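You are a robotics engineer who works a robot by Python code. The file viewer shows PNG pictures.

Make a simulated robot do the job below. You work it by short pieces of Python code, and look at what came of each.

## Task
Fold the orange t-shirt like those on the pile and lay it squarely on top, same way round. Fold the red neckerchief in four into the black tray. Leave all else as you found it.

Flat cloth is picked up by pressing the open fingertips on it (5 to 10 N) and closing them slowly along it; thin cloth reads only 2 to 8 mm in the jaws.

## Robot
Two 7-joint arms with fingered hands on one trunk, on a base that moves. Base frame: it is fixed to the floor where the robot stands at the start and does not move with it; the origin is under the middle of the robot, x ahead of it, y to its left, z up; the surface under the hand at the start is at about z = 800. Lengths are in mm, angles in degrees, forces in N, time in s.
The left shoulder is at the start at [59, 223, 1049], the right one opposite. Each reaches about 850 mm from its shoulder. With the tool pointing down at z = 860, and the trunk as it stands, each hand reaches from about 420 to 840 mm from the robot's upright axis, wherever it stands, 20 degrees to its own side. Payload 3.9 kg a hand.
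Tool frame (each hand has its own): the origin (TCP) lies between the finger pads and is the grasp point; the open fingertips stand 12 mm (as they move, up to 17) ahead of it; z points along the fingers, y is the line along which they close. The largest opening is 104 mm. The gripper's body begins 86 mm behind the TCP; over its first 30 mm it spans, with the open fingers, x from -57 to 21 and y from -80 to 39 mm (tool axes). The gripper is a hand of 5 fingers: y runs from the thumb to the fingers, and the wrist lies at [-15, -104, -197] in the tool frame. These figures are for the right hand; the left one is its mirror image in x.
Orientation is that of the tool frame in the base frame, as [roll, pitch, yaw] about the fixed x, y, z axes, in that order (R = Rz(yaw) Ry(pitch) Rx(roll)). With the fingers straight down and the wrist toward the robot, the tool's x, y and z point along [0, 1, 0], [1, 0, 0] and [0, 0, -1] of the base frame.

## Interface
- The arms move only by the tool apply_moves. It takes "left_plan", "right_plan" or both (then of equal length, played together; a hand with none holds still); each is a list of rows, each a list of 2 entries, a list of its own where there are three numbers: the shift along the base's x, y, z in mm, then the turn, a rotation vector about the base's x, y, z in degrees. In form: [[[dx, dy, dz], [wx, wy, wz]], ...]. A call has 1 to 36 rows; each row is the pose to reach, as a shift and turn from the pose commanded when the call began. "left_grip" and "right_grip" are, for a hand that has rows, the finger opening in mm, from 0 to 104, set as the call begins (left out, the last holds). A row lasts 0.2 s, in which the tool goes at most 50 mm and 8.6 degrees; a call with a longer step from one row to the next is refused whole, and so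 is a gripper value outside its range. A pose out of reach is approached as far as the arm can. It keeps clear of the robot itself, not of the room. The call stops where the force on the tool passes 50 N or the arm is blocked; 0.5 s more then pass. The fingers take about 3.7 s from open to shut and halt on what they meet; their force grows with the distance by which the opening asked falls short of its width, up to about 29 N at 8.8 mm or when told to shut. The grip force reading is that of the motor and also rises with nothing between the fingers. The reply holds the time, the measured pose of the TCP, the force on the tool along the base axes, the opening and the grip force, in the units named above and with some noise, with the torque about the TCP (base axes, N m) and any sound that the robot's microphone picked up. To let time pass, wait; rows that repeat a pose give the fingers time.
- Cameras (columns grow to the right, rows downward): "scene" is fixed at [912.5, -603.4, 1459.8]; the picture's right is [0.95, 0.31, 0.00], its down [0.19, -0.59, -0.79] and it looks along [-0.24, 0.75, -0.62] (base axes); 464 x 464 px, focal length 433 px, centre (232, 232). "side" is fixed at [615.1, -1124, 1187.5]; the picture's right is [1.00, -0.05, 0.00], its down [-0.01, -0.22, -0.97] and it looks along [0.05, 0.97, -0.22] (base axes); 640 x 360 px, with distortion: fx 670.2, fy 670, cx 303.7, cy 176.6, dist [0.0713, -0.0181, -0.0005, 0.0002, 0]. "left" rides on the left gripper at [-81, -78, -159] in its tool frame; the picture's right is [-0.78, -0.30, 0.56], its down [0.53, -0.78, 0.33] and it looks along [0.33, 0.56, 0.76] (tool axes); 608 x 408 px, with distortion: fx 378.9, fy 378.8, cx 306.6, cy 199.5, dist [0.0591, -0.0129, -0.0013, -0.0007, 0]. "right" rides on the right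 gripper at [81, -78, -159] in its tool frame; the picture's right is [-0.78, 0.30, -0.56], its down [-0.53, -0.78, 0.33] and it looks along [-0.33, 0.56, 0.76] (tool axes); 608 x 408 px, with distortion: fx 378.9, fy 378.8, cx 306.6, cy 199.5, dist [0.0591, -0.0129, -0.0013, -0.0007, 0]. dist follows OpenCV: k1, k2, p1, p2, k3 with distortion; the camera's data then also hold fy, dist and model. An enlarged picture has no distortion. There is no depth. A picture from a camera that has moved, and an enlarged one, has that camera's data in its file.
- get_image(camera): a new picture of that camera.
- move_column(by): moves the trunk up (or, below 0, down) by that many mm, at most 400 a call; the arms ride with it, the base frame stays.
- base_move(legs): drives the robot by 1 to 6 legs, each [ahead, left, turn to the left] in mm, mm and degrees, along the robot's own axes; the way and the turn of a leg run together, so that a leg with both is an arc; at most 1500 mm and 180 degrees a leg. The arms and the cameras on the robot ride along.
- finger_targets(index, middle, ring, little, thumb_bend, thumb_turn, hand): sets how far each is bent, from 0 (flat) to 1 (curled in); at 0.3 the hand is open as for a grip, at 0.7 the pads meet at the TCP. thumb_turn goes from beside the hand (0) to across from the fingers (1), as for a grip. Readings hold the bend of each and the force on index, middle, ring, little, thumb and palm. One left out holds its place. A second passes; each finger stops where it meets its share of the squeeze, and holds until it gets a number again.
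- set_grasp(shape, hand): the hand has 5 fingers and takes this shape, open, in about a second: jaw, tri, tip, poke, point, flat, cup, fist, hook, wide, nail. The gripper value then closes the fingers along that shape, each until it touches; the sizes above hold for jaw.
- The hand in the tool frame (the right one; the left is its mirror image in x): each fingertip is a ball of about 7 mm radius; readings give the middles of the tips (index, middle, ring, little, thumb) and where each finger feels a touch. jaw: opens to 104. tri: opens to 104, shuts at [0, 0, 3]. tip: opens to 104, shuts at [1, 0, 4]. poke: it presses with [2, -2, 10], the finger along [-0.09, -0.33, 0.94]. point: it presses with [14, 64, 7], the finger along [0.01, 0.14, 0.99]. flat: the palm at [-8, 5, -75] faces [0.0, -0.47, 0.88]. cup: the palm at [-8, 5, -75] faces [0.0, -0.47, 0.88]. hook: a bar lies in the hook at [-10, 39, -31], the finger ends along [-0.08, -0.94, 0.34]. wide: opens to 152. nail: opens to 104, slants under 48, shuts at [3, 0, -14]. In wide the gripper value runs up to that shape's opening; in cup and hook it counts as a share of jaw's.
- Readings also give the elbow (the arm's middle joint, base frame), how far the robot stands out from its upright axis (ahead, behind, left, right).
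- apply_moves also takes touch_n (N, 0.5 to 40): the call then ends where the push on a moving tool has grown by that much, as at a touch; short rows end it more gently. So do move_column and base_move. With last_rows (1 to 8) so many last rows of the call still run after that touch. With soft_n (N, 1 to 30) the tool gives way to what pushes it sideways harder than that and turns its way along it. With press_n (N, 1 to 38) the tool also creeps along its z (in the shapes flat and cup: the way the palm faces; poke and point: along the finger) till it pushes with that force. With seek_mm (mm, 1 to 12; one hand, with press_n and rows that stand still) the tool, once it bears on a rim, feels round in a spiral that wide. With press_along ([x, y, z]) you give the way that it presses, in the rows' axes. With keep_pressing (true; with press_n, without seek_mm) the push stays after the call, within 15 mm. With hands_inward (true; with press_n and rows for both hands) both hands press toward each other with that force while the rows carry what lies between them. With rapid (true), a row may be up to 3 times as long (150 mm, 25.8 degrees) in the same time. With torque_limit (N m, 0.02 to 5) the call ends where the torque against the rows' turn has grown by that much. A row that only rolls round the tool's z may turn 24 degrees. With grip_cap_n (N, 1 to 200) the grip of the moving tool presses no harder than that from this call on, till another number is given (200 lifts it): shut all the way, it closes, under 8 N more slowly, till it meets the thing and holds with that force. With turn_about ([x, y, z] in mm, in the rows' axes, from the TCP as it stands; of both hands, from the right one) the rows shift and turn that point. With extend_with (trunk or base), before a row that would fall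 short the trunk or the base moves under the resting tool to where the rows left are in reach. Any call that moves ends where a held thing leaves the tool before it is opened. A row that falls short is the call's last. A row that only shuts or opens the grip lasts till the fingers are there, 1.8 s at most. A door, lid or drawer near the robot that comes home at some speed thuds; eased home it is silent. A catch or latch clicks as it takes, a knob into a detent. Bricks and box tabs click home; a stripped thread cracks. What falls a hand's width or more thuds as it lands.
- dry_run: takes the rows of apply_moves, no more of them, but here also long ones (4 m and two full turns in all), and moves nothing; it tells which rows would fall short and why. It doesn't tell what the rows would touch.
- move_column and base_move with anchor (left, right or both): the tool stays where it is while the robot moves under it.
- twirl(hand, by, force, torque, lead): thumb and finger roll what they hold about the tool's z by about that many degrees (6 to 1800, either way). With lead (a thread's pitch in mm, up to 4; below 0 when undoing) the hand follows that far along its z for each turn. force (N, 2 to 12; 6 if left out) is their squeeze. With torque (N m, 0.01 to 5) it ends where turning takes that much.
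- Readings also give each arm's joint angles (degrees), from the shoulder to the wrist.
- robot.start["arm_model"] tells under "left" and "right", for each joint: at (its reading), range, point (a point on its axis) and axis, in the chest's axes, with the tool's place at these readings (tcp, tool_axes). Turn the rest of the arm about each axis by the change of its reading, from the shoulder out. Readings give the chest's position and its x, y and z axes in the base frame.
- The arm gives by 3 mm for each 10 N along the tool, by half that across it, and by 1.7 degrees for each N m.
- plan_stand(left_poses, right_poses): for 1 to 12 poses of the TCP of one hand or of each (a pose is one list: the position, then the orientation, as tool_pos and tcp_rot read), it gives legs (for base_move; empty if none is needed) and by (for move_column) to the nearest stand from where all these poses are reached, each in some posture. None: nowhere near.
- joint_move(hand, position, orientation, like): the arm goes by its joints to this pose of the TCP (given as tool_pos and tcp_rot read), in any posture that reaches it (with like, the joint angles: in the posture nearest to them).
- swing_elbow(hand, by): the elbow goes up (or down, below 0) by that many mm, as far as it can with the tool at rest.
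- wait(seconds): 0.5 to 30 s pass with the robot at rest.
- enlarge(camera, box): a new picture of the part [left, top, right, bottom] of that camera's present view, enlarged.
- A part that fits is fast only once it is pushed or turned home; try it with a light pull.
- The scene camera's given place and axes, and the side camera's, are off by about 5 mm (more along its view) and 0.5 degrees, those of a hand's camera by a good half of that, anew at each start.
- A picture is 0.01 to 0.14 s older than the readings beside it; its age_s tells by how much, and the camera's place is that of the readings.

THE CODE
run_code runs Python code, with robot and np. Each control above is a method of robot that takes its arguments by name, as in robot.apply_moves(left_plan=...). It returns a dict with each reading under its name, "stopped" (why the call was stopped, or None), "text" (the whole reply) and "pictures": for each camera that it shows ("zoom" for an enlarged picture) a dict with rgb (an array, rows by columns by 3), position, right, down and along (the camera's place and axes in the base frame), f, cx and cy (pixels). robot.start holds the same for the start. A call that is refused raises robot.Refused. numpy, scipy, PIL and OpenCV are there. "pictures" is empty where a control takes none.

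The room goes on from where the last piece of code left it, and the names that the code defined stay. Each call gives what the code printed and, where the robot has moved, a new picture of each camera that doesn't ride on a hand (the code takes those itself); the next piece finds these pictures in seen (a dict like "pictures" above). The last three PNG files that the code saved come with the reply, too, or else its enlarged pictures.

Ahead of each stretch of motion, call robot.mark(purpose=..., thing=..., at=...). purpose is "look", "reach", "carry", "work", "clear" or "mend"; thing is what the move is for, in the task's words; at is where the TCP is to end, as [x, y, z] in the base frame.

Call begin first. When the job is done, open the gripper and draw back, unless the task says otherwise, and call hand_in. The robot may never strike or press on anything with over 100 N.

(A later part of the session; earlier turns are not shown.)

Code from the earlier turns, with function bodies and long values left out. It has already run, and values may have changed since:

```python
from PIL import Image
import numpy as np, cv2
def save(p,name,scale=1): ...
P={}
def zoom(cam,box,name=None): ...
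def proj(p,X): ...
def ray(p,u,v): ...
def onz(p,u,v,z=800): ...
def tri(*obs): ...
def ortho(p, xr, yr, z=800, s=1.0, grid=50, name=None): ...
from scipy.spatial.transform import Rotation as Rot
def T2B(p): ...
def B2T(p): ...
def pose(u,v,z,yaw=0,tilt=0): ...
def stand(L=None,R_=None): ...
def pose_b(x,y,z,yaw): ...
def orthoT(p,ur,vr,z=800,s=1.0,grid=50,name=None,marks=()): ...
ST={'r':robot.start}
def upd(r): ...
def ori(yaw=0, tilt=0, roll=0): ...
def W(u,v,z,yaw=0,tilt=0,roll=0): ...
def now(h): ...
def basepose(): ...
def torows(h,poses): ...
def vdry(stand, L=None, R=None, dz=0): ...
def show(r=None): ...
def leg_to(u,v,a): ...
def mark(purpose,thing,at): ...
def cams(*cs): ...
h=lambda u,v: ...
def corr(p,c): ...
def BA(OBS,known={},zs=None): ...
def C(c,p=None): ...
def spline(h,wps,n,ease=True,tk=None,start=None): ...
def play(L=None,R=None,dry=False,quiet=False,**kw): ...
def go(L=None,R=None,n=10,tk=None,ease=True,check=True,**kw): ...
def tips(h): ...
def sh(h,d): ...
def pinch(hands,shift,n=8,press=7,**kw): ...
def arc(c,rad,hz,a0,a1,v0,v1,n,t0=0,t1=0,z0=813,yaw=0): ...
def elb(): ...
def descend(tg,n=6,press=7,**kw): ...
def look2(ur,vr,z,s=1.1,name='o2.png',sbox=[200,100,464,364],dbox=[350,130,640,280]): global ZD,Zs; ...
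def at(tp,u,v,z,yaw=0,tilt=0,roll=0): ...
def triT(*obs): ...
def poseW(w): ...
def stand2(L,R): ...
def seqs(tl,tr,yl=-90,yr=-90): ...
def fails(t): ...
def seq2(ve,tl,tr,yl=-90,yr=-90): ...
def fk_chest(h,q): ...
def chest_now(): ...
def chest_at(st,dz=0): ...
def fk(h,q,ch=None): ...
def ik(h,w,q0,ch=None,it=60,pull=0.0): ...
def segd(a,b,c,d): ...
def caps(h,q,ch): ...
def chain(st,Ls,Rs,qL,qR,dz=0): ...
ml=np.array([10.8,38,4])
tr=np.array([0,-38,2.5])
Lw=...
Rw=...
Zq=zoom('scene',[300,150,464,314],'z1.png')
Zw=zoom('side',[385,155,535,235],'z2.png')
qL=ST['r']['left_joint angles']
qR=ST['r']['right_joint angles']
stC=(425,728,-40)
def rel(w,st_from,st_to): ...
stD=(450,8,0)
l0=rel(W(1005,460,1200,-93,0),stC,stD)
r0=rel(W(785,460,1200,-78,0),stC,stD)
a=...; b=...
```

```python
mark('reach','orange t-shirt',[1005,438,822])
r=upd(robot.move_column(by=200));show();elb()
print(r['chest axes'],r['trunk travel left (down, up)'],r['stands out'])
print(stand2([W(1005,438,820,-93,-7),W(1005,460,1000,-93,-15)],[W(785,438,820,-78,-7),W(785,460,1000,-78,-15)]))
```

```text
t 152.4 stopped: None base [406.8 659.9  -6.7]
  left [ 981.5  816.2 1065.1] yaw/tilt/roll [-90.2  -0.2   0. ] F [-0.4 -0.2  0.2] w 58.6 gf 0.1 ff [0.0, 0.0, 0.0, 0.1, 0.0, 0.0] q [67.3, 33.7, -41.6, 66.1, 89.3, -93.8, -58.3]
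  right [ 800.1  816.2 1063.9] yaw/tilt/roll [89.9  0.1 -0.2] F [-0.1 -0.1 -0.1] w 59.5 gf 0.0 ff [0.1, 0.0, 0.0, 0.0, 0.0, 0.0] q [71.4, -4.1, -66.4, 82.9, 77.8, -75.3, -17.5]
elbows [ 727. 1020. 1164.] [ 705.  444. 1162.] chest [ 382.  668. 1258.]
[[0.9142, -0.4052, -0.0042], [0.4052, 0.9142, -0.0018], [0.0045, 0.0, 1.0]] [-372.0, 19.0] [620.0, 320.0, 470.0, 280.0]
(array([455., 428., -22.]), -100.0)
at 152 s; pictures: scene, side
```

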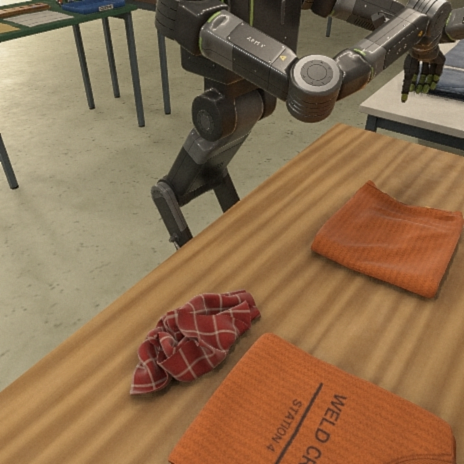

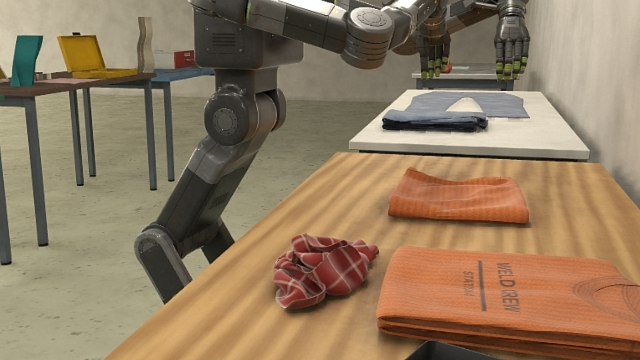

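```python
def chest_rel():
    c,Rc=chest_now();u,v,a=basepose();Rz=Rot.from_euler('z',a,degrees=True).as_matrix()
    return Rz.T@(c-[u,v,0]),Rz.T@Rc
def chest_at(st,dz=0):
    c,Rc=chest_rel();Rz=Rot.from_euler('z',st[2],degrees=True).as_matrix()
    return np.array([st[0],st[1],dz])+Rz@c,Rz@Rc
print(chest_rel()[0])
qL=ST['r']['left_joint angles'];qR=ST['r']['right_joint angles']
for stC in ((490,640,-40),(480,600,-35)):
    print(stC)
    a,b=chain(stC,[W(1005,440,900,-93),W(1005,440,900,-93),W(1005,440,900,-93),W(1005,438,820,-93,-7),W(1005,460,1000,-93,-15),W(1005,460,1200,-93,-10)],[W(785,440,900,20),W(785,440,900,-30),W(785,440,900,-78),W(785,438,820,-78,-7),W(785,460,1000,-78,-15),W(785,460,1200,-78,-10)],qL,qR)
stD=(490,8,0)
l0=rel(W(1005,460,1200,-93,-10),stC,stD);r0=rel(W(785,460,1200,-78,-10),stC,stD);print(l0[0],r0[0])
a,b=chain(stD,[l0,W(1100,110,1200,-20,10),W(1180,118,1180,-3,25),W(1130,118,1130,-3,25),W(1000,118,1000,-3,25),W(845,118,868,-3,25),W(775,118,868,-3,-10)],[r0,W(1020,-95,1200,-5,10),W(1180,-102,1180,12,25),W(1130,-102,1130,12,25),W(1000,-102,1000,12,25),W(845,-102,868,12,25),W(775,-102,868,12,-10)],a,b)
Zw=zoom('side',[130,60,330,260],'z2.png')
```

```text
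[ -25.97948448    5.19580467 1258.4       ]
(490, 640, -40)
L [ 43  37 -45  86  67 -63 -24] 0 [ 915.  824. 1070.] R [ 48  27 -74 114  42 -64  19] 0 [ 444.  219. 1061.] gap 119
L [ 43  37 -45  86  67 -63 -24] 0 [ 915.  824. 1070.] R [ 37  14 -71 116   7 -97  65] 0 [ 468.  291. 1004.] gap 128
L [ 43  37 -45  86  67 -63 -24] 0 [ 915.  824. 1070.] R [   7  -20  -44  102  -49 -108   63] 0 [479. 528. 960.] gap 37
L [ 42  31 -50  74  63 -61 -28] 0 [ 902.  793. 1053.] R [  5 -18 -38  94 -41 -98  68] 0 [461. 526. 953.] gap 31
L [ 59  36 -48  88  68 -88 -14] 0 [ 946.  787. 1126.] R [  11  -23  -40  115  -41 -115   53] 51 [501. 528. 970.] gap 61
L [  79   33  -41   84   78 -105   -9] 0 [ 968.  754. 1218.] R [  25  -23  -46  127  -51 -115   41] 149 [555. 484. 997.] gap 132
(480, 600, -35)
L [ 44  36 -45  84  70 -65 -30] 0 [ 888.  812. 1070.] R [ 47  26 -75 116  35 -67  28] 0 [ 474.  184. 1055.] gap 119
L [ 44  36 -45  84  70 -65 -30] 0 [ 888.  812. 1070.] R [  36   11  -73  116    3 -102   70] 0 [497. 265. 999.] gap 128
L [ 44  36 -45  84  70 -65 -30] 0 [ 888.  812. 1070.] R [   6  -22  -46  100  -52 -111   68] 0 [479. 500. 964.] gap 37
L [ 43  30 -50  72  65 -62 -33] 0 [ 878.  781. 1054.] R [   3  -20  -39   93  -44 -100   73] 0 [460. 496. 956.] gap 31
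L [ 59  35 -48  87  69 -89 -19] 0 [ 922.  780. 1127.] R [   8  -23  -43  116  -43 -115   59] 57 [491. 497. 967.] gap 68
L [  80   32  -41   83   80 -105  -14] 0 [ 945.  749. 1220.] R [  22  -23  -49  128  -55 -115   45] 157 [546. 460. 990.] gap 144
[1000.35552434  194.44634288 1200.        ] [ 820.1420746    68.25952689 1200.        ]
L [  80   32  -41   83   80 -105  -14] 0 [ 786.  397. 1220.] R [  22  -23  -49  128  -55 -115   45] 157 [624. -69. 990.] gap 144
L [ 77  23 -46  85  49 -84  24] 0 [ 805.  351. 1202.] R [  55  -19   -5  105  -23 -114    2] 0 [ 766. -104. 1096.] gap 47
L [ 73  19 -50  79  24 -71  41] 0 [ 807.  329. 1179.] R [ 59 -11   4  78   0 -76 -10] 0 [ 786. -149. 1109.] gap 52
L [ 64  25 -52  94  19 -74  48] 0 [ 782.  358. 1138.] R [ 46 -12   2  93  -1 -78 -11] 0 [ 745. -142. 1050.] gap 52
L [ 42  35 -58 119   1 -77  63] 0 [ 698.  407. 1057.] R [ 12 -13  -2 119   0 -71 -14] 0 [ 588. -134.  952.] gap 52
L [ 16  40 -71 127 -33 -76  79] 0 [ 582.  433. 1008.] R [-27  -9  -7 128   5 -41 -18] 0 [ 374. -157.  961.] gap 52
L [ 23  37 -62 133  13 -97  66] 0 [ 617.  417. 1010.] R [-16 -19  -9 133 -14 -92 -18] 0 [ 436. -100.  957.] gap 29
at 152 s; pictures: z2.png
```

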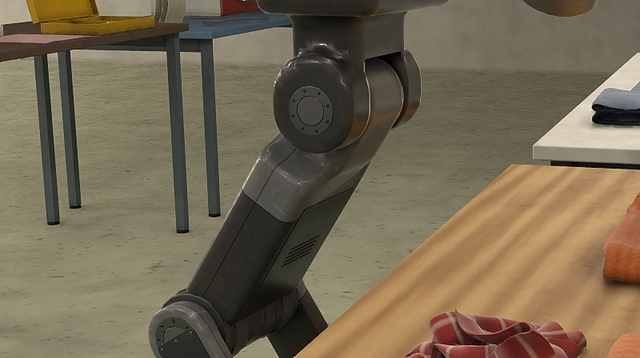

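```python
def swing(h,q,dz,ch=None):
    ch=ch or chest_now();p,R,pts,_=fk(h,q,ch);w=(p,Rot.from_matrix(R));z1=pts[3][2]+dz;q=np.array(q,float)
    for _ in range(200):
        p,R,pts,axs=fk(h,q,ch);J=np.vstack([np.cross(axs,p-pts).T,200*axs.T]);n=np.linalg.svd(J)[2][-1]
        g=np.cross(axs[:3],pts[3]-pts[:3])[:,2]@n[:3];e=z1-pts[3][2]
        if abs(e)<2 or abs(g)<5: break
        q,_=ik(h,w,q+np.degrees(n)*np.clip(e/g,-0.04,0.04),ch)
    return q
for dzr in (100,160):
    qR2=swing('right',qR,dzr);print(qR2.round())
    stC=(485,650,-40)
    a,b=chain(stC,[W(1005,440,900,-93),W(1005,440,900,-93),W(1005,440,900,-93),W(1005,438,820,-93,-7),W(1005,460,1000,-93,-15),W(1005,460,1200,-93,-10)],[W(785,440,900,20),W(785,440,900,-30),W(785,440,900,-75),W(785,438,820,-75,-7),W(785,460,1000,-75,-15),W(785,460,1200,-75,-10)],qL,qR2)
```

```text
[ 91.  -0. -90.  83. 100. -54. -17.]
L [ 44  36 -45  83  67 -63 -25] 0 [ 911.  823. 1071.] R [  78   27 -107  112   45  -43   43] 0 [ 489.  185. 1191.] gap 119
L [ 44  36 -45  83  67 -63 -25] 0 [ 911.  823. 1071.] R [ 63  18 -96 115  24 -88  90] 0 [ 516.  230. 1115.] gap 128
L [ 44  36 -45  83  67 -63 -25] 0 [ 911.  823. 1071.] R [  65    4  -97  102   37 -113  130] 0 [ 579.  283. 1119.] gap 42
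L [ 44  29 -50  70  63 -61 -29] 0 [ 898.  791. 1055.] R [ 59   6 -99  94  34 -99 128] 0 [ 557.  285. 1088.] gap 36
L [ 60  34 -48  85  67 -88 -15] 0 [ 941.  787. 1128.] R [  78    7  -86  107   62 -111  130] 0 [ 586.  256. 1191.] gap 28
L [  80   31  -42   82   77 -104  -11] 0 [ 961.  755. 1222.] R [ 109    4  -80  101   90 -115  129] 0 [ 586.  273. 1370.] gap 33
[ 102.   -1. -103.   83.  117.  -43.  -22.]
L [ 44  36 -45  83  67 -63 -25] 0 [ 911.  823. 1071.] R [ 100   16 -133  112   31  -27   78] 0 [ 548.  215. 1298.] gap 119
L [ 44  36 -45  83  67 -63 -25] 0 [ 911.  823. 1071.] R [  86   12 -118  115   35  -76  111] 0 [ 569.  231. 1225.] gap 128
L [ 44  36 -45  83  67 -63 -25] 0 [ 911.  823. 1071.] R [  76    1 -107  102   49 -105  140] 0 [ 603.  280. 1175.] gap 42
L [ 44  29 -50  70  63 -61 -29] 0 [ 898.  791. 1055.] R [  69    3 -111   94   45  -92  136] 0 [ 585.  280. 1135.] gap 36
L [ 60  34 -48  85  67 -88 -15] 0 [ 941.  787. 1128.] R [  84    7  -91  107   67 -105  133] 0 [ 590.  252. 1221.] gap 28
L [  80   31  -42   82   77 -104  -11] 0 [ 961.  755. 1222.] R [ 112    5  -82  101   92 -112  129] 0 [ 581.  274. 1381.] gap 33
at 152 s; pictures: none, as the robot has not moved
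```

```python
bu,bv,ba=basepose();Rz=Rot.from_euler('z',ba,degrees=True).as_matrix()
def body_on_y(p,u,v,y):
    o,d=ray(p,u,v);o=Rz.T@(B2T(o)-[bu,bv,0]);d=Rz.T@B2T(d);return (o+d*(y-o[1])/d[1]).round()
pz=C('side',Zw)
for w in (60,80,100):
    print(w,'near edge',body_on_y(pz,297,225,-w),body_on_y(pz,240,335,-w),'far edge',body_on_y(pz,368,170,w),body_on_y(pz,300,290,w),'hub',body_on_y(pz,311,110,-w-20))
```

```text
60 near edge [-83. -60. 798.] [-181.  -60.  627.] far edge [-30.  60. 857.] [-146.   60.  665.] hub [-46. -80. 962.]
80 near edge [-72. -80. 803.] [-169.  -80.  635.] far edge [-39.  80. 853.] [-157.   80.  658.] hub [ -36. -100.  965.]
100 near edge [ -62. -100.  809.] [-157. -100.  643.] far edge [-48. 100. 849.] [-168.  100.  651.] hub [ -26. -120.  968.]
at 152 s; pictures: none, as the robot has not moved
```

```python
stC=(474,640,-40)
r=upd(robot.base_move(legs=[leg_to(*stC)]));show();elb()
Lw=[W(1000,520,1000,-105),W(1005,440,900,-93,-5),W(1005,438,856,-93,-7)]
Rw=[W(800,540,1000,0),W(787,445,910,-62,-5),W(785,438,856,-75,-7)]
l=spline('left',Lw,20,tk=[0.35,0.8,1]);r_=spline('right',Rw,20,tk=[0.35,0.8,1])
print(play(l+[W(1005,438,820,-93,-7),W(1005,460,1000,-93,-15),W(1005,460,1200,-93,-10)],r_+[W(785,438,820,-75,-7),W(785,460,1000,-75,-15),W(785,460,1200,-75,-10)],dry=True))
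```

```text
t 154.9 stopped: None base [472.5 640.  -40. ]
  left [1039.8  455.9 1065.5] yaw/tilt/roll [-123.4   -0.3    0. ] F [-0.1 -0.   0. ] w 58.6 gf 0.1 ff [0.0, 0.1, 0.0, 0.0, 0.0, 0.0] q [67.4, 33.7, -41.7, 66.0, 89.3, -93.8, -58.2]
  right [ 888.1  555.3 1064.3] yaw/tilt/roll [56.7  0.1 -0.2] F [-0.3 -0.1  0. ] w 59.5 gf 0.1 ff [0.1, 0.1, 0.0, 0.1, 0.1, 0.1] q [71.4, -4.1, -66.4, 82.9, 77.8, -75.3, -17.6]
elbows [ 939.  766. 1165.] [ 605.  297. 1162.] chest [ 457.  661. 1258.]
every row is in reach
at 155 s; pictures: scene, side
```

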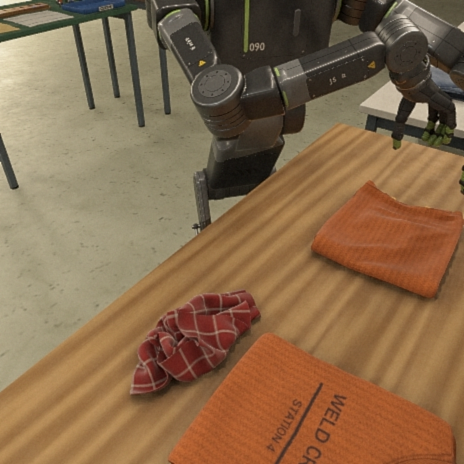

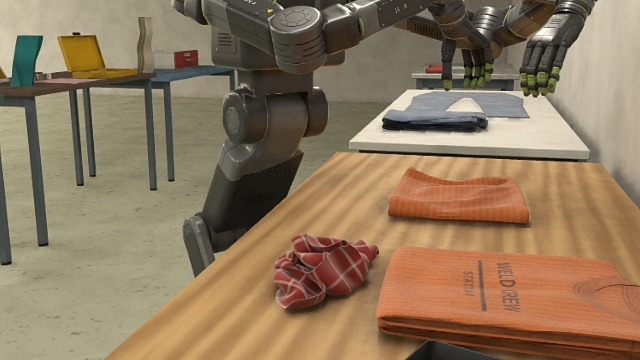

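```python
Lw=[W(1020,448,985,-108,-2),W(1006,440,900,-95,-5),W(1005,438,856,-93,-7)]
Rw=[W(830,500,985,-5,-2),W(789,446,900,-62,-5),W(785,438,856,-75,-7)]
r=go(Lw,Rw,n=24,tk=[0.43,0.83,1],left_grip=52,right_grip=52);elb()
cams('left','right')
a=orthoT(C('left'),(900,1100),(340,540),815,3,grid=20,marks=tips('left'))
b=orthoT(C('right'),(700,900),(340,540),815,3,grid=20,marks=tips('right'))
Image.fromarray(np.hstack([a,b])).save('o1.png')
print(tips('left').round(),tips('right').round())
Zw=zoom('side',[375,150,555,245],'z2.png')
```

```text
t 160.1 stopped: None base [472.5 640.  -40. ]
  left [1004.4  438.7  855.9] yaw/tilt/roll [-93.1  -7.    0.1] F [-0.1  0.1  0.6] w 51.4 gf 0.1 ff [0.0, 0.0, 0.1, 0.1, 0.1, 0.1] q [45.3, 31.9, -47.6, 74.9, 64.2, -65.2, -27.9]
  right [784.8 439.  856. ] yaw/tilt/roll [-75.   -7.1  -0.3] F [-0.4 -0.4  0.1] w 51.8 gf 0.1 ff [0.0, 0.0, 0.1, 0.0, 0.1, 0.0] q [44.0, 2.8, -77.4, 95.3, 15.5, -112.9, 109.2]
elbows [ 893.  793. 1066.] [ 518.  319. 1025.] chest [ 455.  661. 1258.]
[[ 996.  408.  849.]
 [1014.  406.  848.]
 [1030.  404.  852.]
 [1046.  400.  865.]
 [1007.  472.  857.]] [[799. 410. 848.]
 [783. 406. 847.]
 [767. 399. 852.]
 [754. 392. 865.]
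 [776. 472. 857.]]
at 160 s; pictures: scene, side, o1.png, z2.png
```

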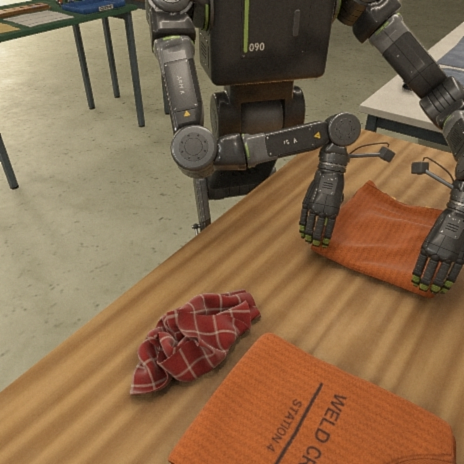

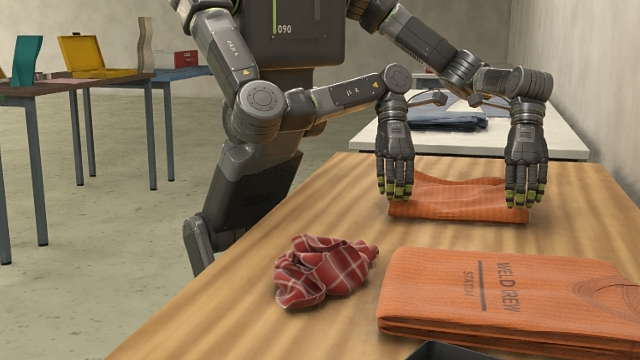

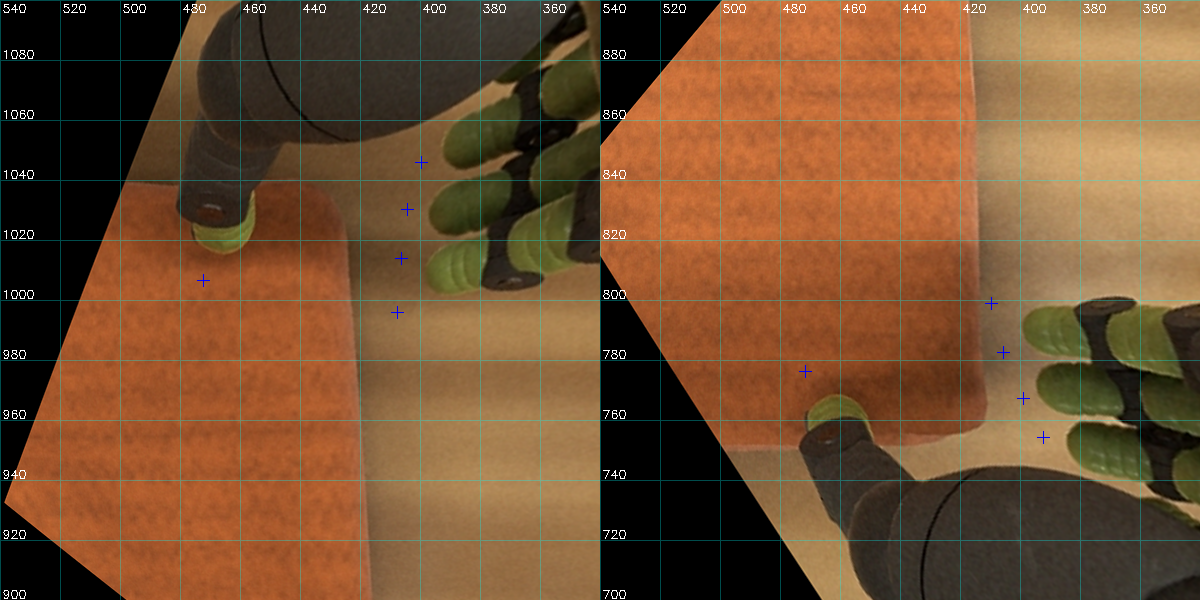

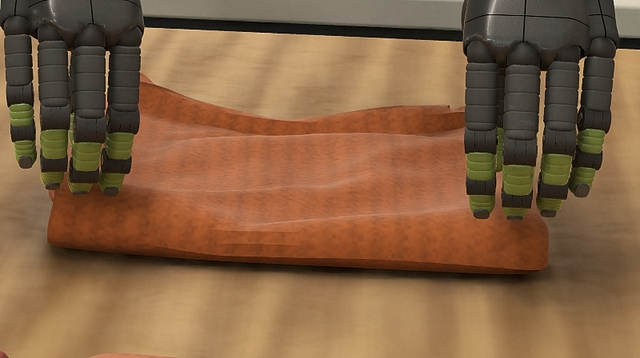

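```python
def descend2(tg,nd=5,n=8,press=7,**kw):
    a={}
    for h_,w in tg.items():
        s=spline(h_,w,nd,ease=False);a[h_]=s+[s[-1]]*(n-nd)
    return play(a.get('left'),a.get('right'),press_n=press,**kw)
r=descend2({'left':[W(1005,445,842,-93,-7),W(1005,446,826,-93,-7)],'right':[W(789,436,842,-76,-7),W(789,436,826,-76,-7)]},nd=4,n=7)
r=pinch(['left','right'],{'left':[1,16,0],'right':[-3,16,0]},n=11,press=7)
print(r['left_fingertips'],r['right_fingertips'])
cams('left','right')
save(P['left'],'l.png',1.5);save(P['right'],'r.png',1.5)
Zw=zoom('side',[375,150,555,245],'z2.png')
```

```text
t 161.8 stopped: None base [472.4 640.  -40. ]
  left [1005.1  446.6  815.2] yaw/tilt/roll [-93.1  -6.7   0.1] F [-0.9  0.1  6.4] w 52.1 gf 0.1 ff [2.6, 0.7, 0.0, 0.0, 0.0, 0.0] q [42.3, 30.8, -47.6, 70.2, 64.5, -60.6, -32.5]
  right [788.8 436.6 815.6] yaw/tilt/roll [-76.   -6.6   0.5] F [-0.4 -0.7  6.8] w 52.3 gf 0.1 ff [3.1, 0.6, 0.0, 0.1, 0.1, 0.1] q [41.2, 2.5, -79.0, 89.4, 12.1, -106.5, 110.3]
t 164.7 stopped: None base [472.5 640.  -40. ]
  left [1005.8  462.5  815.8] yaw/tilt/roll [-93.   -7.    0.1] F [-1.  -0.1  6.1] w 2.6 gf 28.9 ff [0.0, 0.0, 0.1, 0.0, 0.0, 0.0] q [40.9, 33.1, -47.0, 72.8, 64.9, -60.9, -32.3]
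  right [785.7 453.1 816.2] yaw/tilt/roll [-75.9  -6.9   0.5] F [ 0.4 -1.2  6.6] w 0.2 gf 29.0 ff [0.0, 0.0, 0.0, 0.0, 0.0, 0.0] q [40.2, 1.1, -79.4, 89.8, 11.4, -107.8, 111.2]
[[-6.5, 2.6, 3.4], [11.5, 2.4, 4.9], [27.5, -0.3, 0.9], [43.3, 1.7, -11.5], [0.3, -19.6, 2.7]] [[6.1, 2.5, 4.3], [-7.2, 2.4, 4.4], [-27.2, 1.2, 0.7], [-41.8, 1.2, -12.2], [0.6, -16.8, 2.4]]
at 166 s; pictures: scene, side, l.png, r.png, z2.png
```

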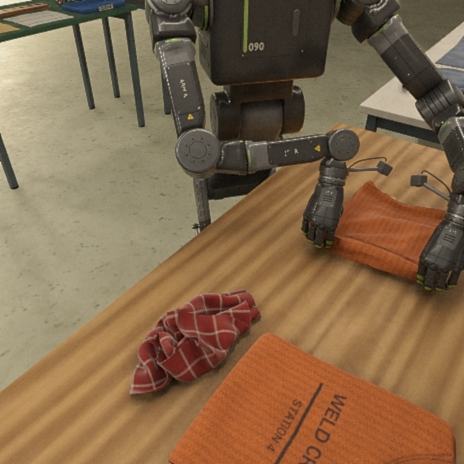

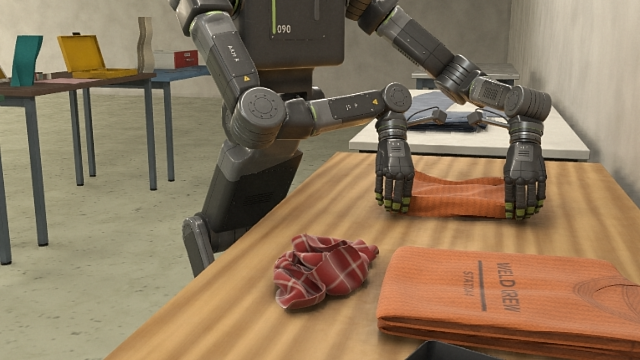

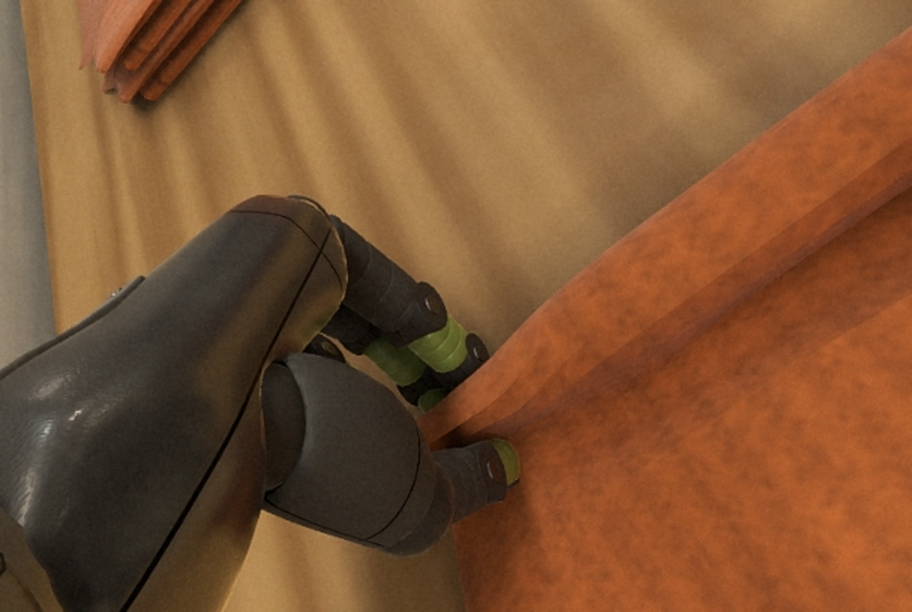

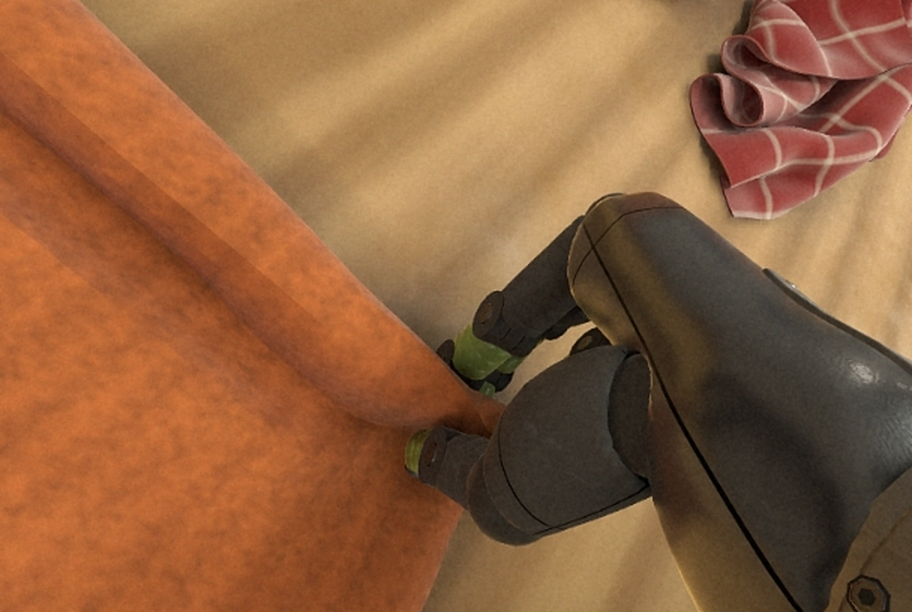

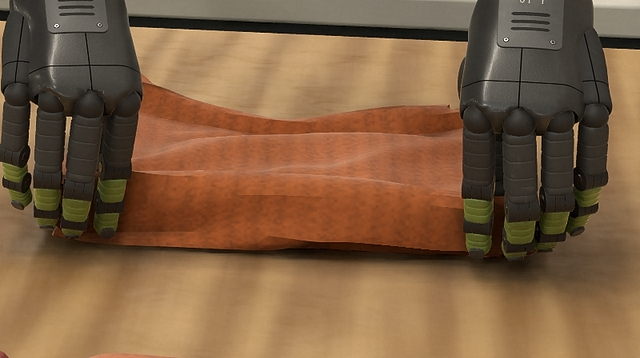

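```python
Lw=[W(1006,468,870,-93,-12),W(1006,495,1020,-93,-15),W(1006,510,1195,-93,-8)]
Rw=[W(786,459,870,-76,-12),W(786,486,1020,-76,-15),W(786,501,1195,-76,-8)]
tt=play(spline('left',Lw,22,tk=[0.17,0.53,1]),spline('right',Rw,22,tk=[0.17,0.53,1]),dry=True);print(tt)
if 'every row' in tt:
    mark('carry','orange t-shirt',[845,118,868])
    r=go(Lw,Rw,n=22,tk=[0.17,0.53,1],check=False);elb()
    cams('left','right')
    save(P['left'],'l.png',1.5);save(P['right'],'r.png',1.5)
    Zw=zoom('side',[280,0,640,260],'z2.png')
```

```text
every row is in reach
t 173.0 stopped: None base [472.5 640.  -40. ]
  left [1006.5  511.4 1191.3] yaw/tilt/roll [-93.   -8.3  -0.1] F [-1.1  0.1 -0.4] w 0.0 gf 29.1 ff [0.1, 0.1, 0.0, 0.1, 0.0, 0.0] q [76.3, 42.9, -40.2, 89.7, 84.1, -101.6, -12.2]
  right [ 785.6  501.2 1191.6] yaw/tilt/roll [-75.9  -8.1  -0.3] F [ 0.6  0.1 -0.9] w 0.0 gf 28.6 ff [0.1, 0.0, 0.1, 0.1, 0.0, 0.1] q [121.5, -4.4, -91.0, 97.0, 100.4, -103.8, 133.7]
elbows [ 953.  811. 1215.] [ 581.  320. 1428.] chest [ 456.  662. 1259.]
at 173 s; pictures: scene, side, l.png, r.png, z2.png
```

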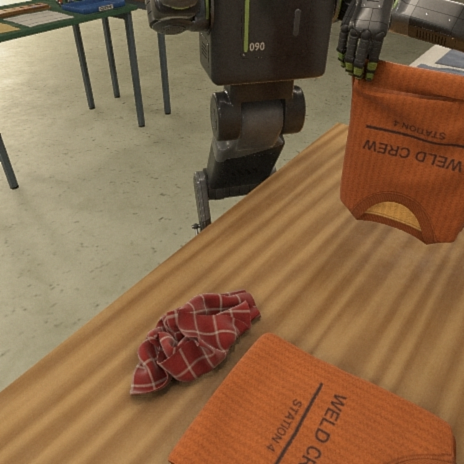

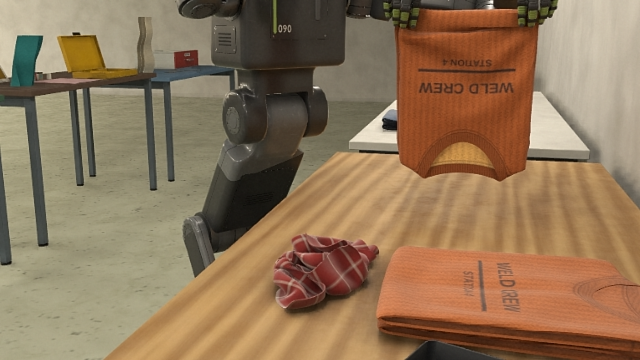

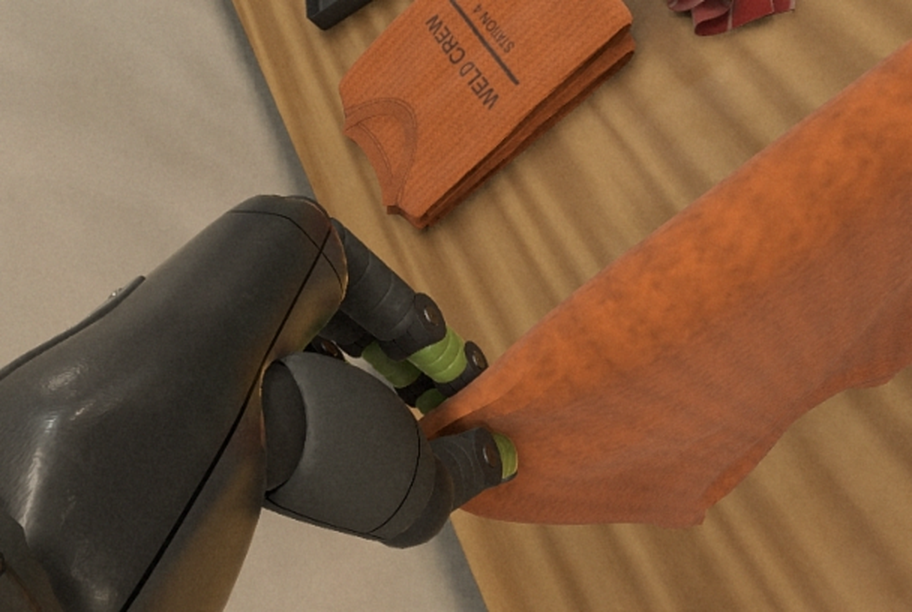

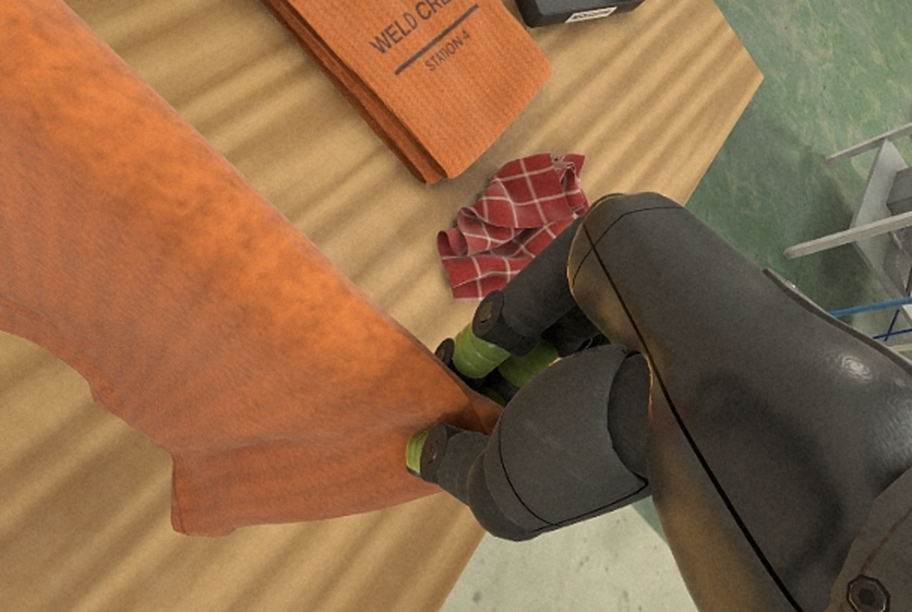

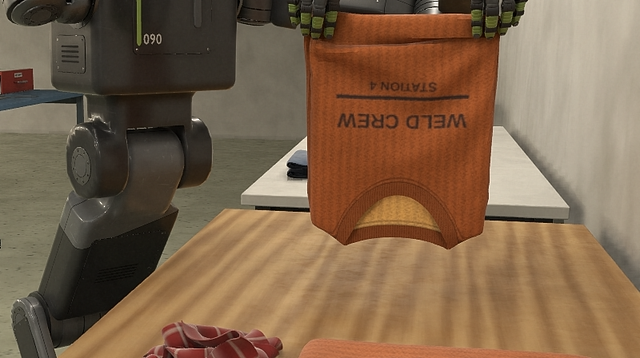

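```python
Zq=zoom('scene',[320,40,464,260],'z1.png')
print('table corner',B2T(onz(C('right'),763/1.5,76/1.5,800)).round())
Zl=zoom('left',[200,0,460,175]);Zr=zoom('right',[170,0,440,180])
a=orthoT(C('left',Zl),(760,1220),(-200,220),834,1.5)
b=orthoT(C('right',Zr),(760,1220),(-200,220),834,1.5)
c=orthoT(C('scene',zoom('scene',[150,250,464,464])),(760,1220),(-200,220),834,1.5)
Image.fromarray(np.hstack([a,b,c])).save('o1.png')
for px in ((345,245),(447,249),(312,222),(483,230),(400,14)):
    o,d=ray(C('side',Zw),*px);o=B2T(o);d=B2T(d);print((o+d*(512-o[1])/d[1]).round())
```

```text
table corner [ 510. -663.  800.]
[825. 512. 866.]
[977. 512. 868.]
[774. 512. 900.]
[1026.  512.  900.]
[ 891.  512. 1212.]
at 173 s; pictures: z1.png, o1.png
```

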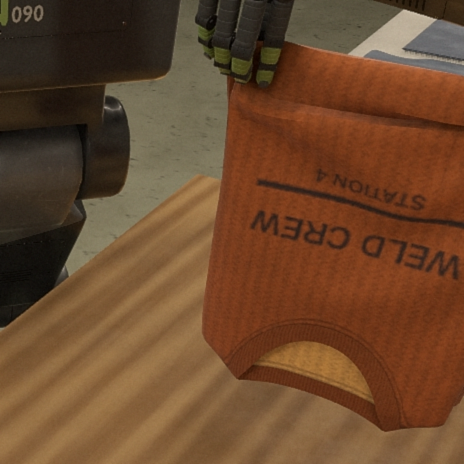

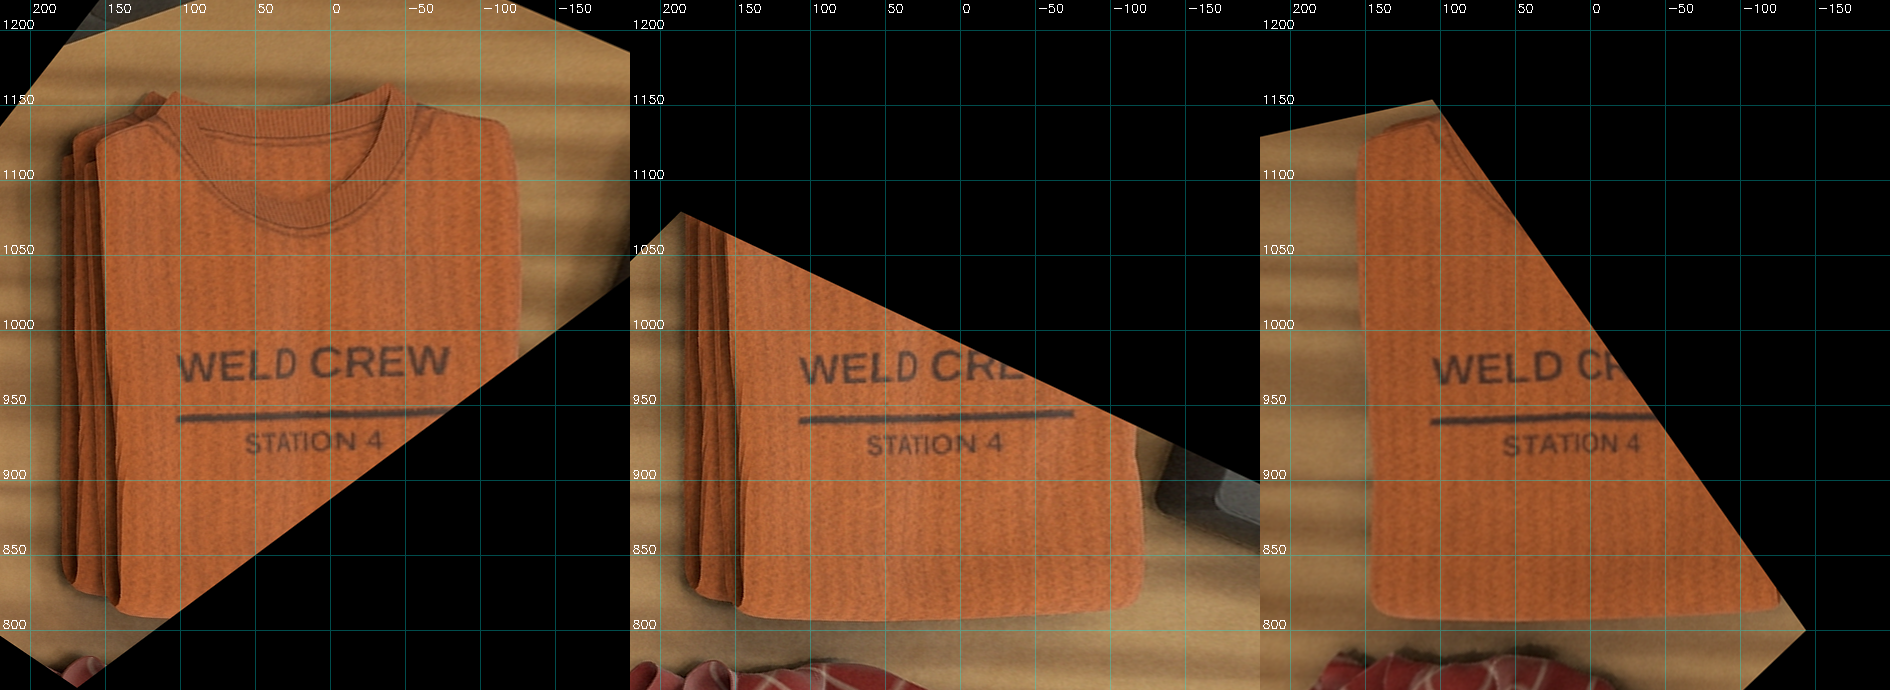

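```python
stD=(492,14,0)
r=upd(robot.base_move(legs=[leg_to(*stD)]));show();elb()
def two(u,v,z,yaw,tilt,half=110,du=0):
    d=Rot.from_euler('z',yaw,degrees=True).apply([du,half,0])
    return W(u+d[0],v+d[1],z,yaw-3,tilt),W(u-d[0],v-d[1],z,yaw+14,tilt)
pl,pr=now('left')[0],now('right')[0];print((pl+pr)/2,np.linalg.norm(pl-pr),np.degrees(np.arctan2(-(pl-pr)[0],(pl-pr)[1])))
```

```text
t 177.3 stopped: None base [490.4  18.2  -0.4]
  left [ 984.8  257.5 1191.3] yaw/tilt/roll [-53.4  -8.2  -0.2] F [-1.  -0.9 -0.5] w 0.0 gf 29.2 ff [0.0, 0.1, 0.1, 0.0, 0.0, 0.0] q [76.3, 42.8, -40.1, 89.8, 84.2, -101.5, -12.1]
  right [ 822.2  108.9 1191.8] yaw/tilt/roll [-36.2  -8.2  -0.3] F [ 0.6  0.3 -0.7] w 0.0 gf 29.2 ff [0.1, 0.0, 0.0, 0.1, 0.0, 0.1] q [121.5, -4.2, -91.0, 97.1, 100.4, -103.8, 133.8]
elbows [ 752.  455. 1214.] [ 781. -160. 1428.] chest [ 466.   22. 1259.]
[ 903.51170721  183.21696821 1191.55      ] 220.29866091286164 -47.598155068163145
at 177 s; pictures: scene, side
```

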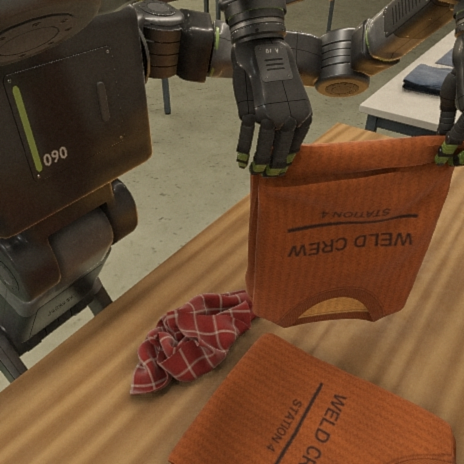

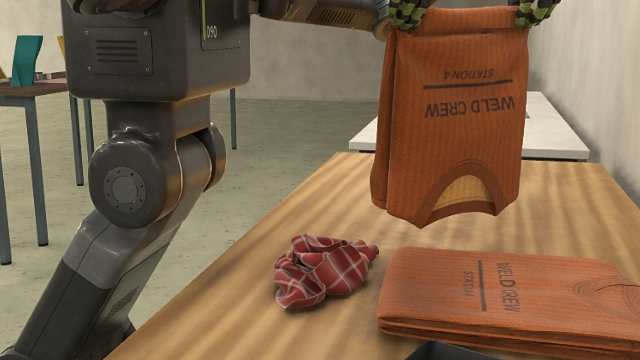

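```python
def two(u,v,z,yaw,tilt,half=110.2):
    d=Rot.from_euler('z',yaw,degrees=True).apply([0,half,0])
    return W(u+d[0],v+d[1],z,yaw-5.6,tilt),W(u-d[0],v-d[1],z,yaw+11.5,tilt)
def both(ws): return [w[0] for w in ws],[w[1] for w in ws]
w1=[two(1060,85,1195,-20,5),two(1198,17,1186,0.5,18)]
w2=[two(1120,16,1128,0.5,20),two(1000,14,1008,0.5,25),two(895,11,903,0.5,30),two(860,10,876,0.5,30),two(835,9,868,0.5,30)]
l1,r1=both(w1);l2,r2=both(w2)
tt=play(spline('left',l1,16)+l2,spline('right',r1,16)+r2,dry=True);print(tt)
if 'every row' in tt:
    r=go(l1,r1,n=18,tk=[0.53,1],check=False);elb()
    cams('left','right')
    save(P['left'],'l.png',1.5);save(P['right'],'r.png',1.5)
```

```text
every row is in reach
t 183.9 stopped: None base [490.4  18.1  -0.4]
  left [1197.5  127.7 1185.6] yaw/tilt/roll [-5.3 18.2  0.2] F [ 0.2 -1.3 -1.1] w 0.0 gf 28.7 ff [0.0, 0.0, 0.1, 0.0, 0.1, 0.0] q [78.8, 17.1, -50.8, 68.6, 33.2, -71.4, 33.4]
  right [1199.3  -91.9 1186. ] yaw/tilt/roll [12.  17.9 -0. ] F [-0.4  1.  -0.6] w 0.0 gf 29.1 ff [0.0, 0.1, 0.0, 0.1, 0.1, 0.0] q [105.5, 24.3, -102.1, 66.4, 71.1, -44.2, 43.0]
elbows [ 819.  323. 1209.] [ 799. -321. 1336.] chest [ 468.   20. 1258.]
at 184 s; pictures: scene, side, l.png, r.png
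```

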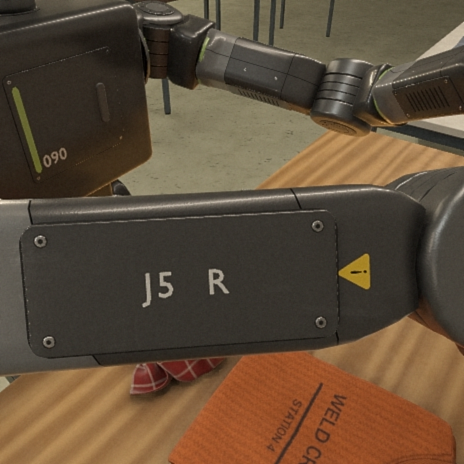

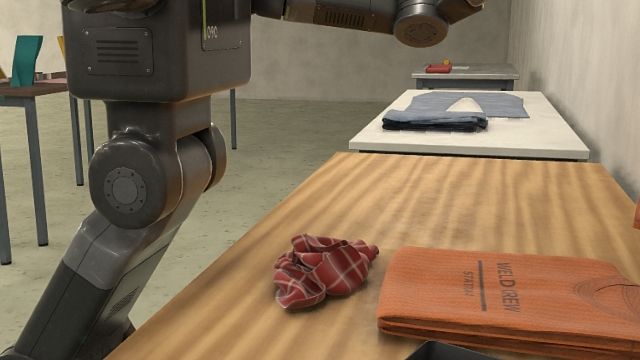

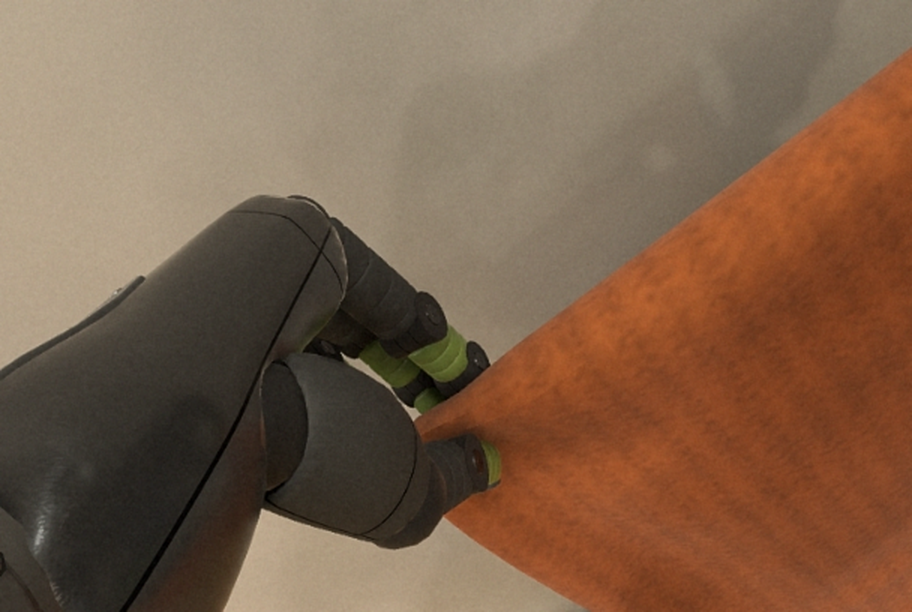

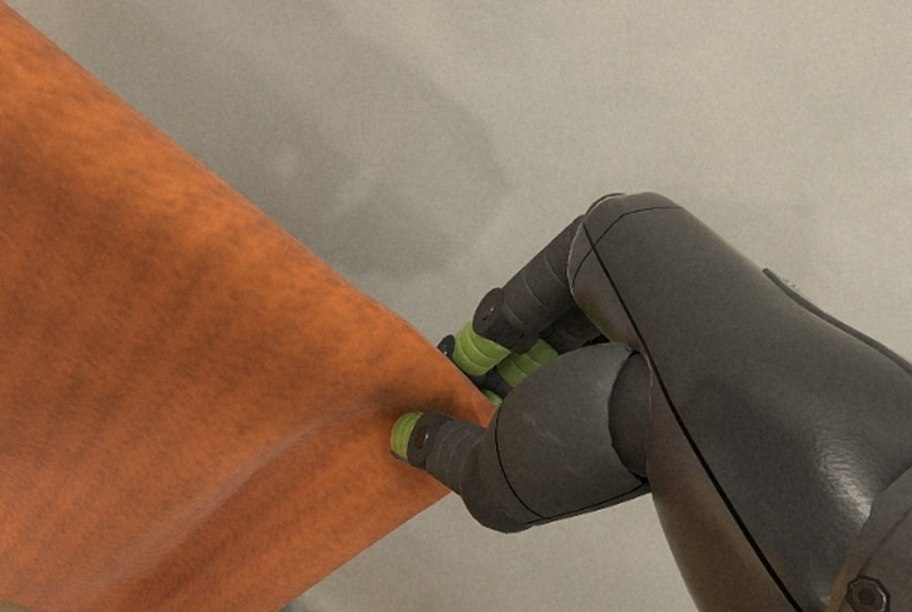

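```python
l2,r2=both([two(1182,17,1152,0.5,19),two(1130,16,1122,0.5,20),two(1040,15,1046,0.5,24)])
r=go(l2,r2,n=14,tk=[0.22,0.5,1]);elb()
Zw=zoom('side',[400,120,640,360],'z2.png')
Zq=zoom('scene',[250,250,464,464],'z1.png')
```

```text
t 191.6 stopped: None base [490.4  18.1  -0.4]
  left [1038.3  125.1 1045.8] yaw/tilt/roll [-4.9 23.5 -0.1] F [ 0.8 -1.7 -0.9] w 0.0 gf 29.1 ff [0.0, 0.0, 0.1, 0.1, 0.1, 0.0] q [51.5, 34.1, -56.7, 114.1, 12.1, -76.9, 58.2]
  right [1040.9  -96.  1045.7] yaw/tilt/roll [12.  24.3 -0.1] F [-0.4  1.1 -0.3] w 0.0 gf 29.1 ff [0.1, 0.1, 0.1, 0.0, 0.1, 0.1] q [90.5, 43.7, -104.9, 113.7, 19.9, -56.0, 87.1]
elbows [ 732.  412. 1093.] [ 752. -416. 1256.] chest [ 466.   20. 1259.]
at 192 s; pictures: scene, side, z2.png, z1.png
```

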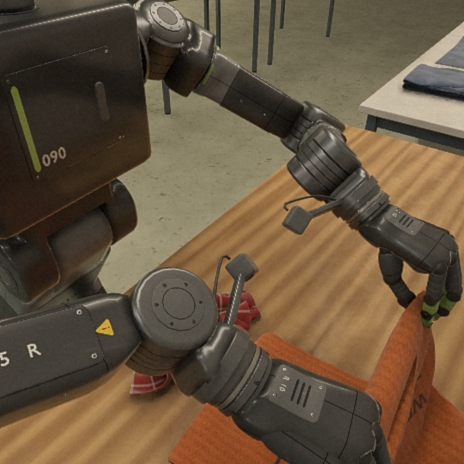

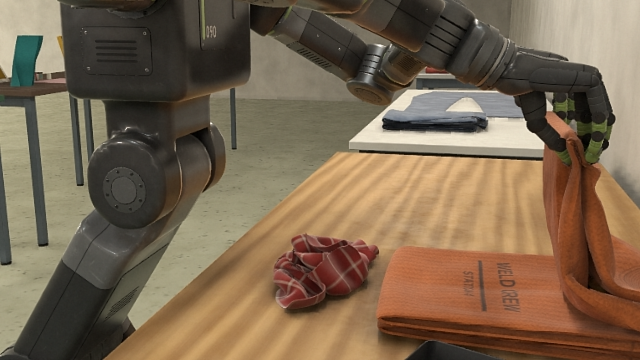

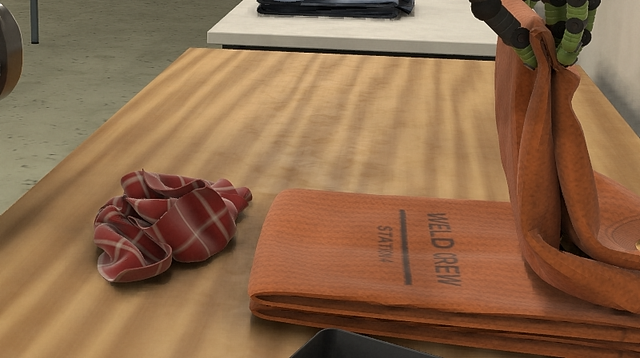

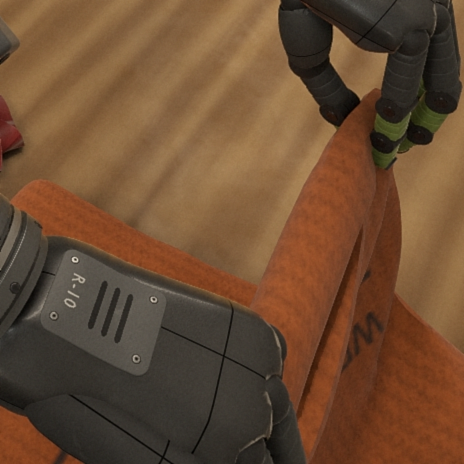

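```python
l2,r2=both([two(965,13,972,0.5,27),two(895,11,905,0.5,30),two(856,10,878,0.5,30)])
r=go(l2,r2,n=14,tk=[0.4,0.78,1]);elb()
cams('left','right')
save(P['left'],'l.png',1.5)
Zw=zoom('side',[340,180,640,360],'z2.png')
Zq=zoom('scene',[150,200,464,464],'z1.png')
```

```text
t 196.7 stopped: None base [490.4  18.1  -0.4]
  left [855.4 120.9 878.4] yaw/tilt/roll [-5.3 30.2 -0. ] F [ 1.1 -1.6 -0.9] w 0.0 gf 29.2 ff [0.0, 0.0, 0.1, 0.0, 0.1, 0.0] q [16.8, 41.3, -72.8, 126.3, -38.4, -72.5, 81.9]
  right [857.1 -99.9 878. ] yaw/tilt/roll [11.9 29.7  0.2] F [-0.4  1.6  0.2] w 0.0 gf 28.5 ff [0.0, 0.0, 0.0, 0.0, 0.1, 0.0] q [58.2, 46.4, -118.3, 127.3, -32.1, -77.5, 108.5]
elbows [ 586.  445. 1012.] [ 699. -429. 1124.] chest [ 464.   20. 1258.]
at 198 s; pictures: scene, side, l.png, z2.png, z1.png
```

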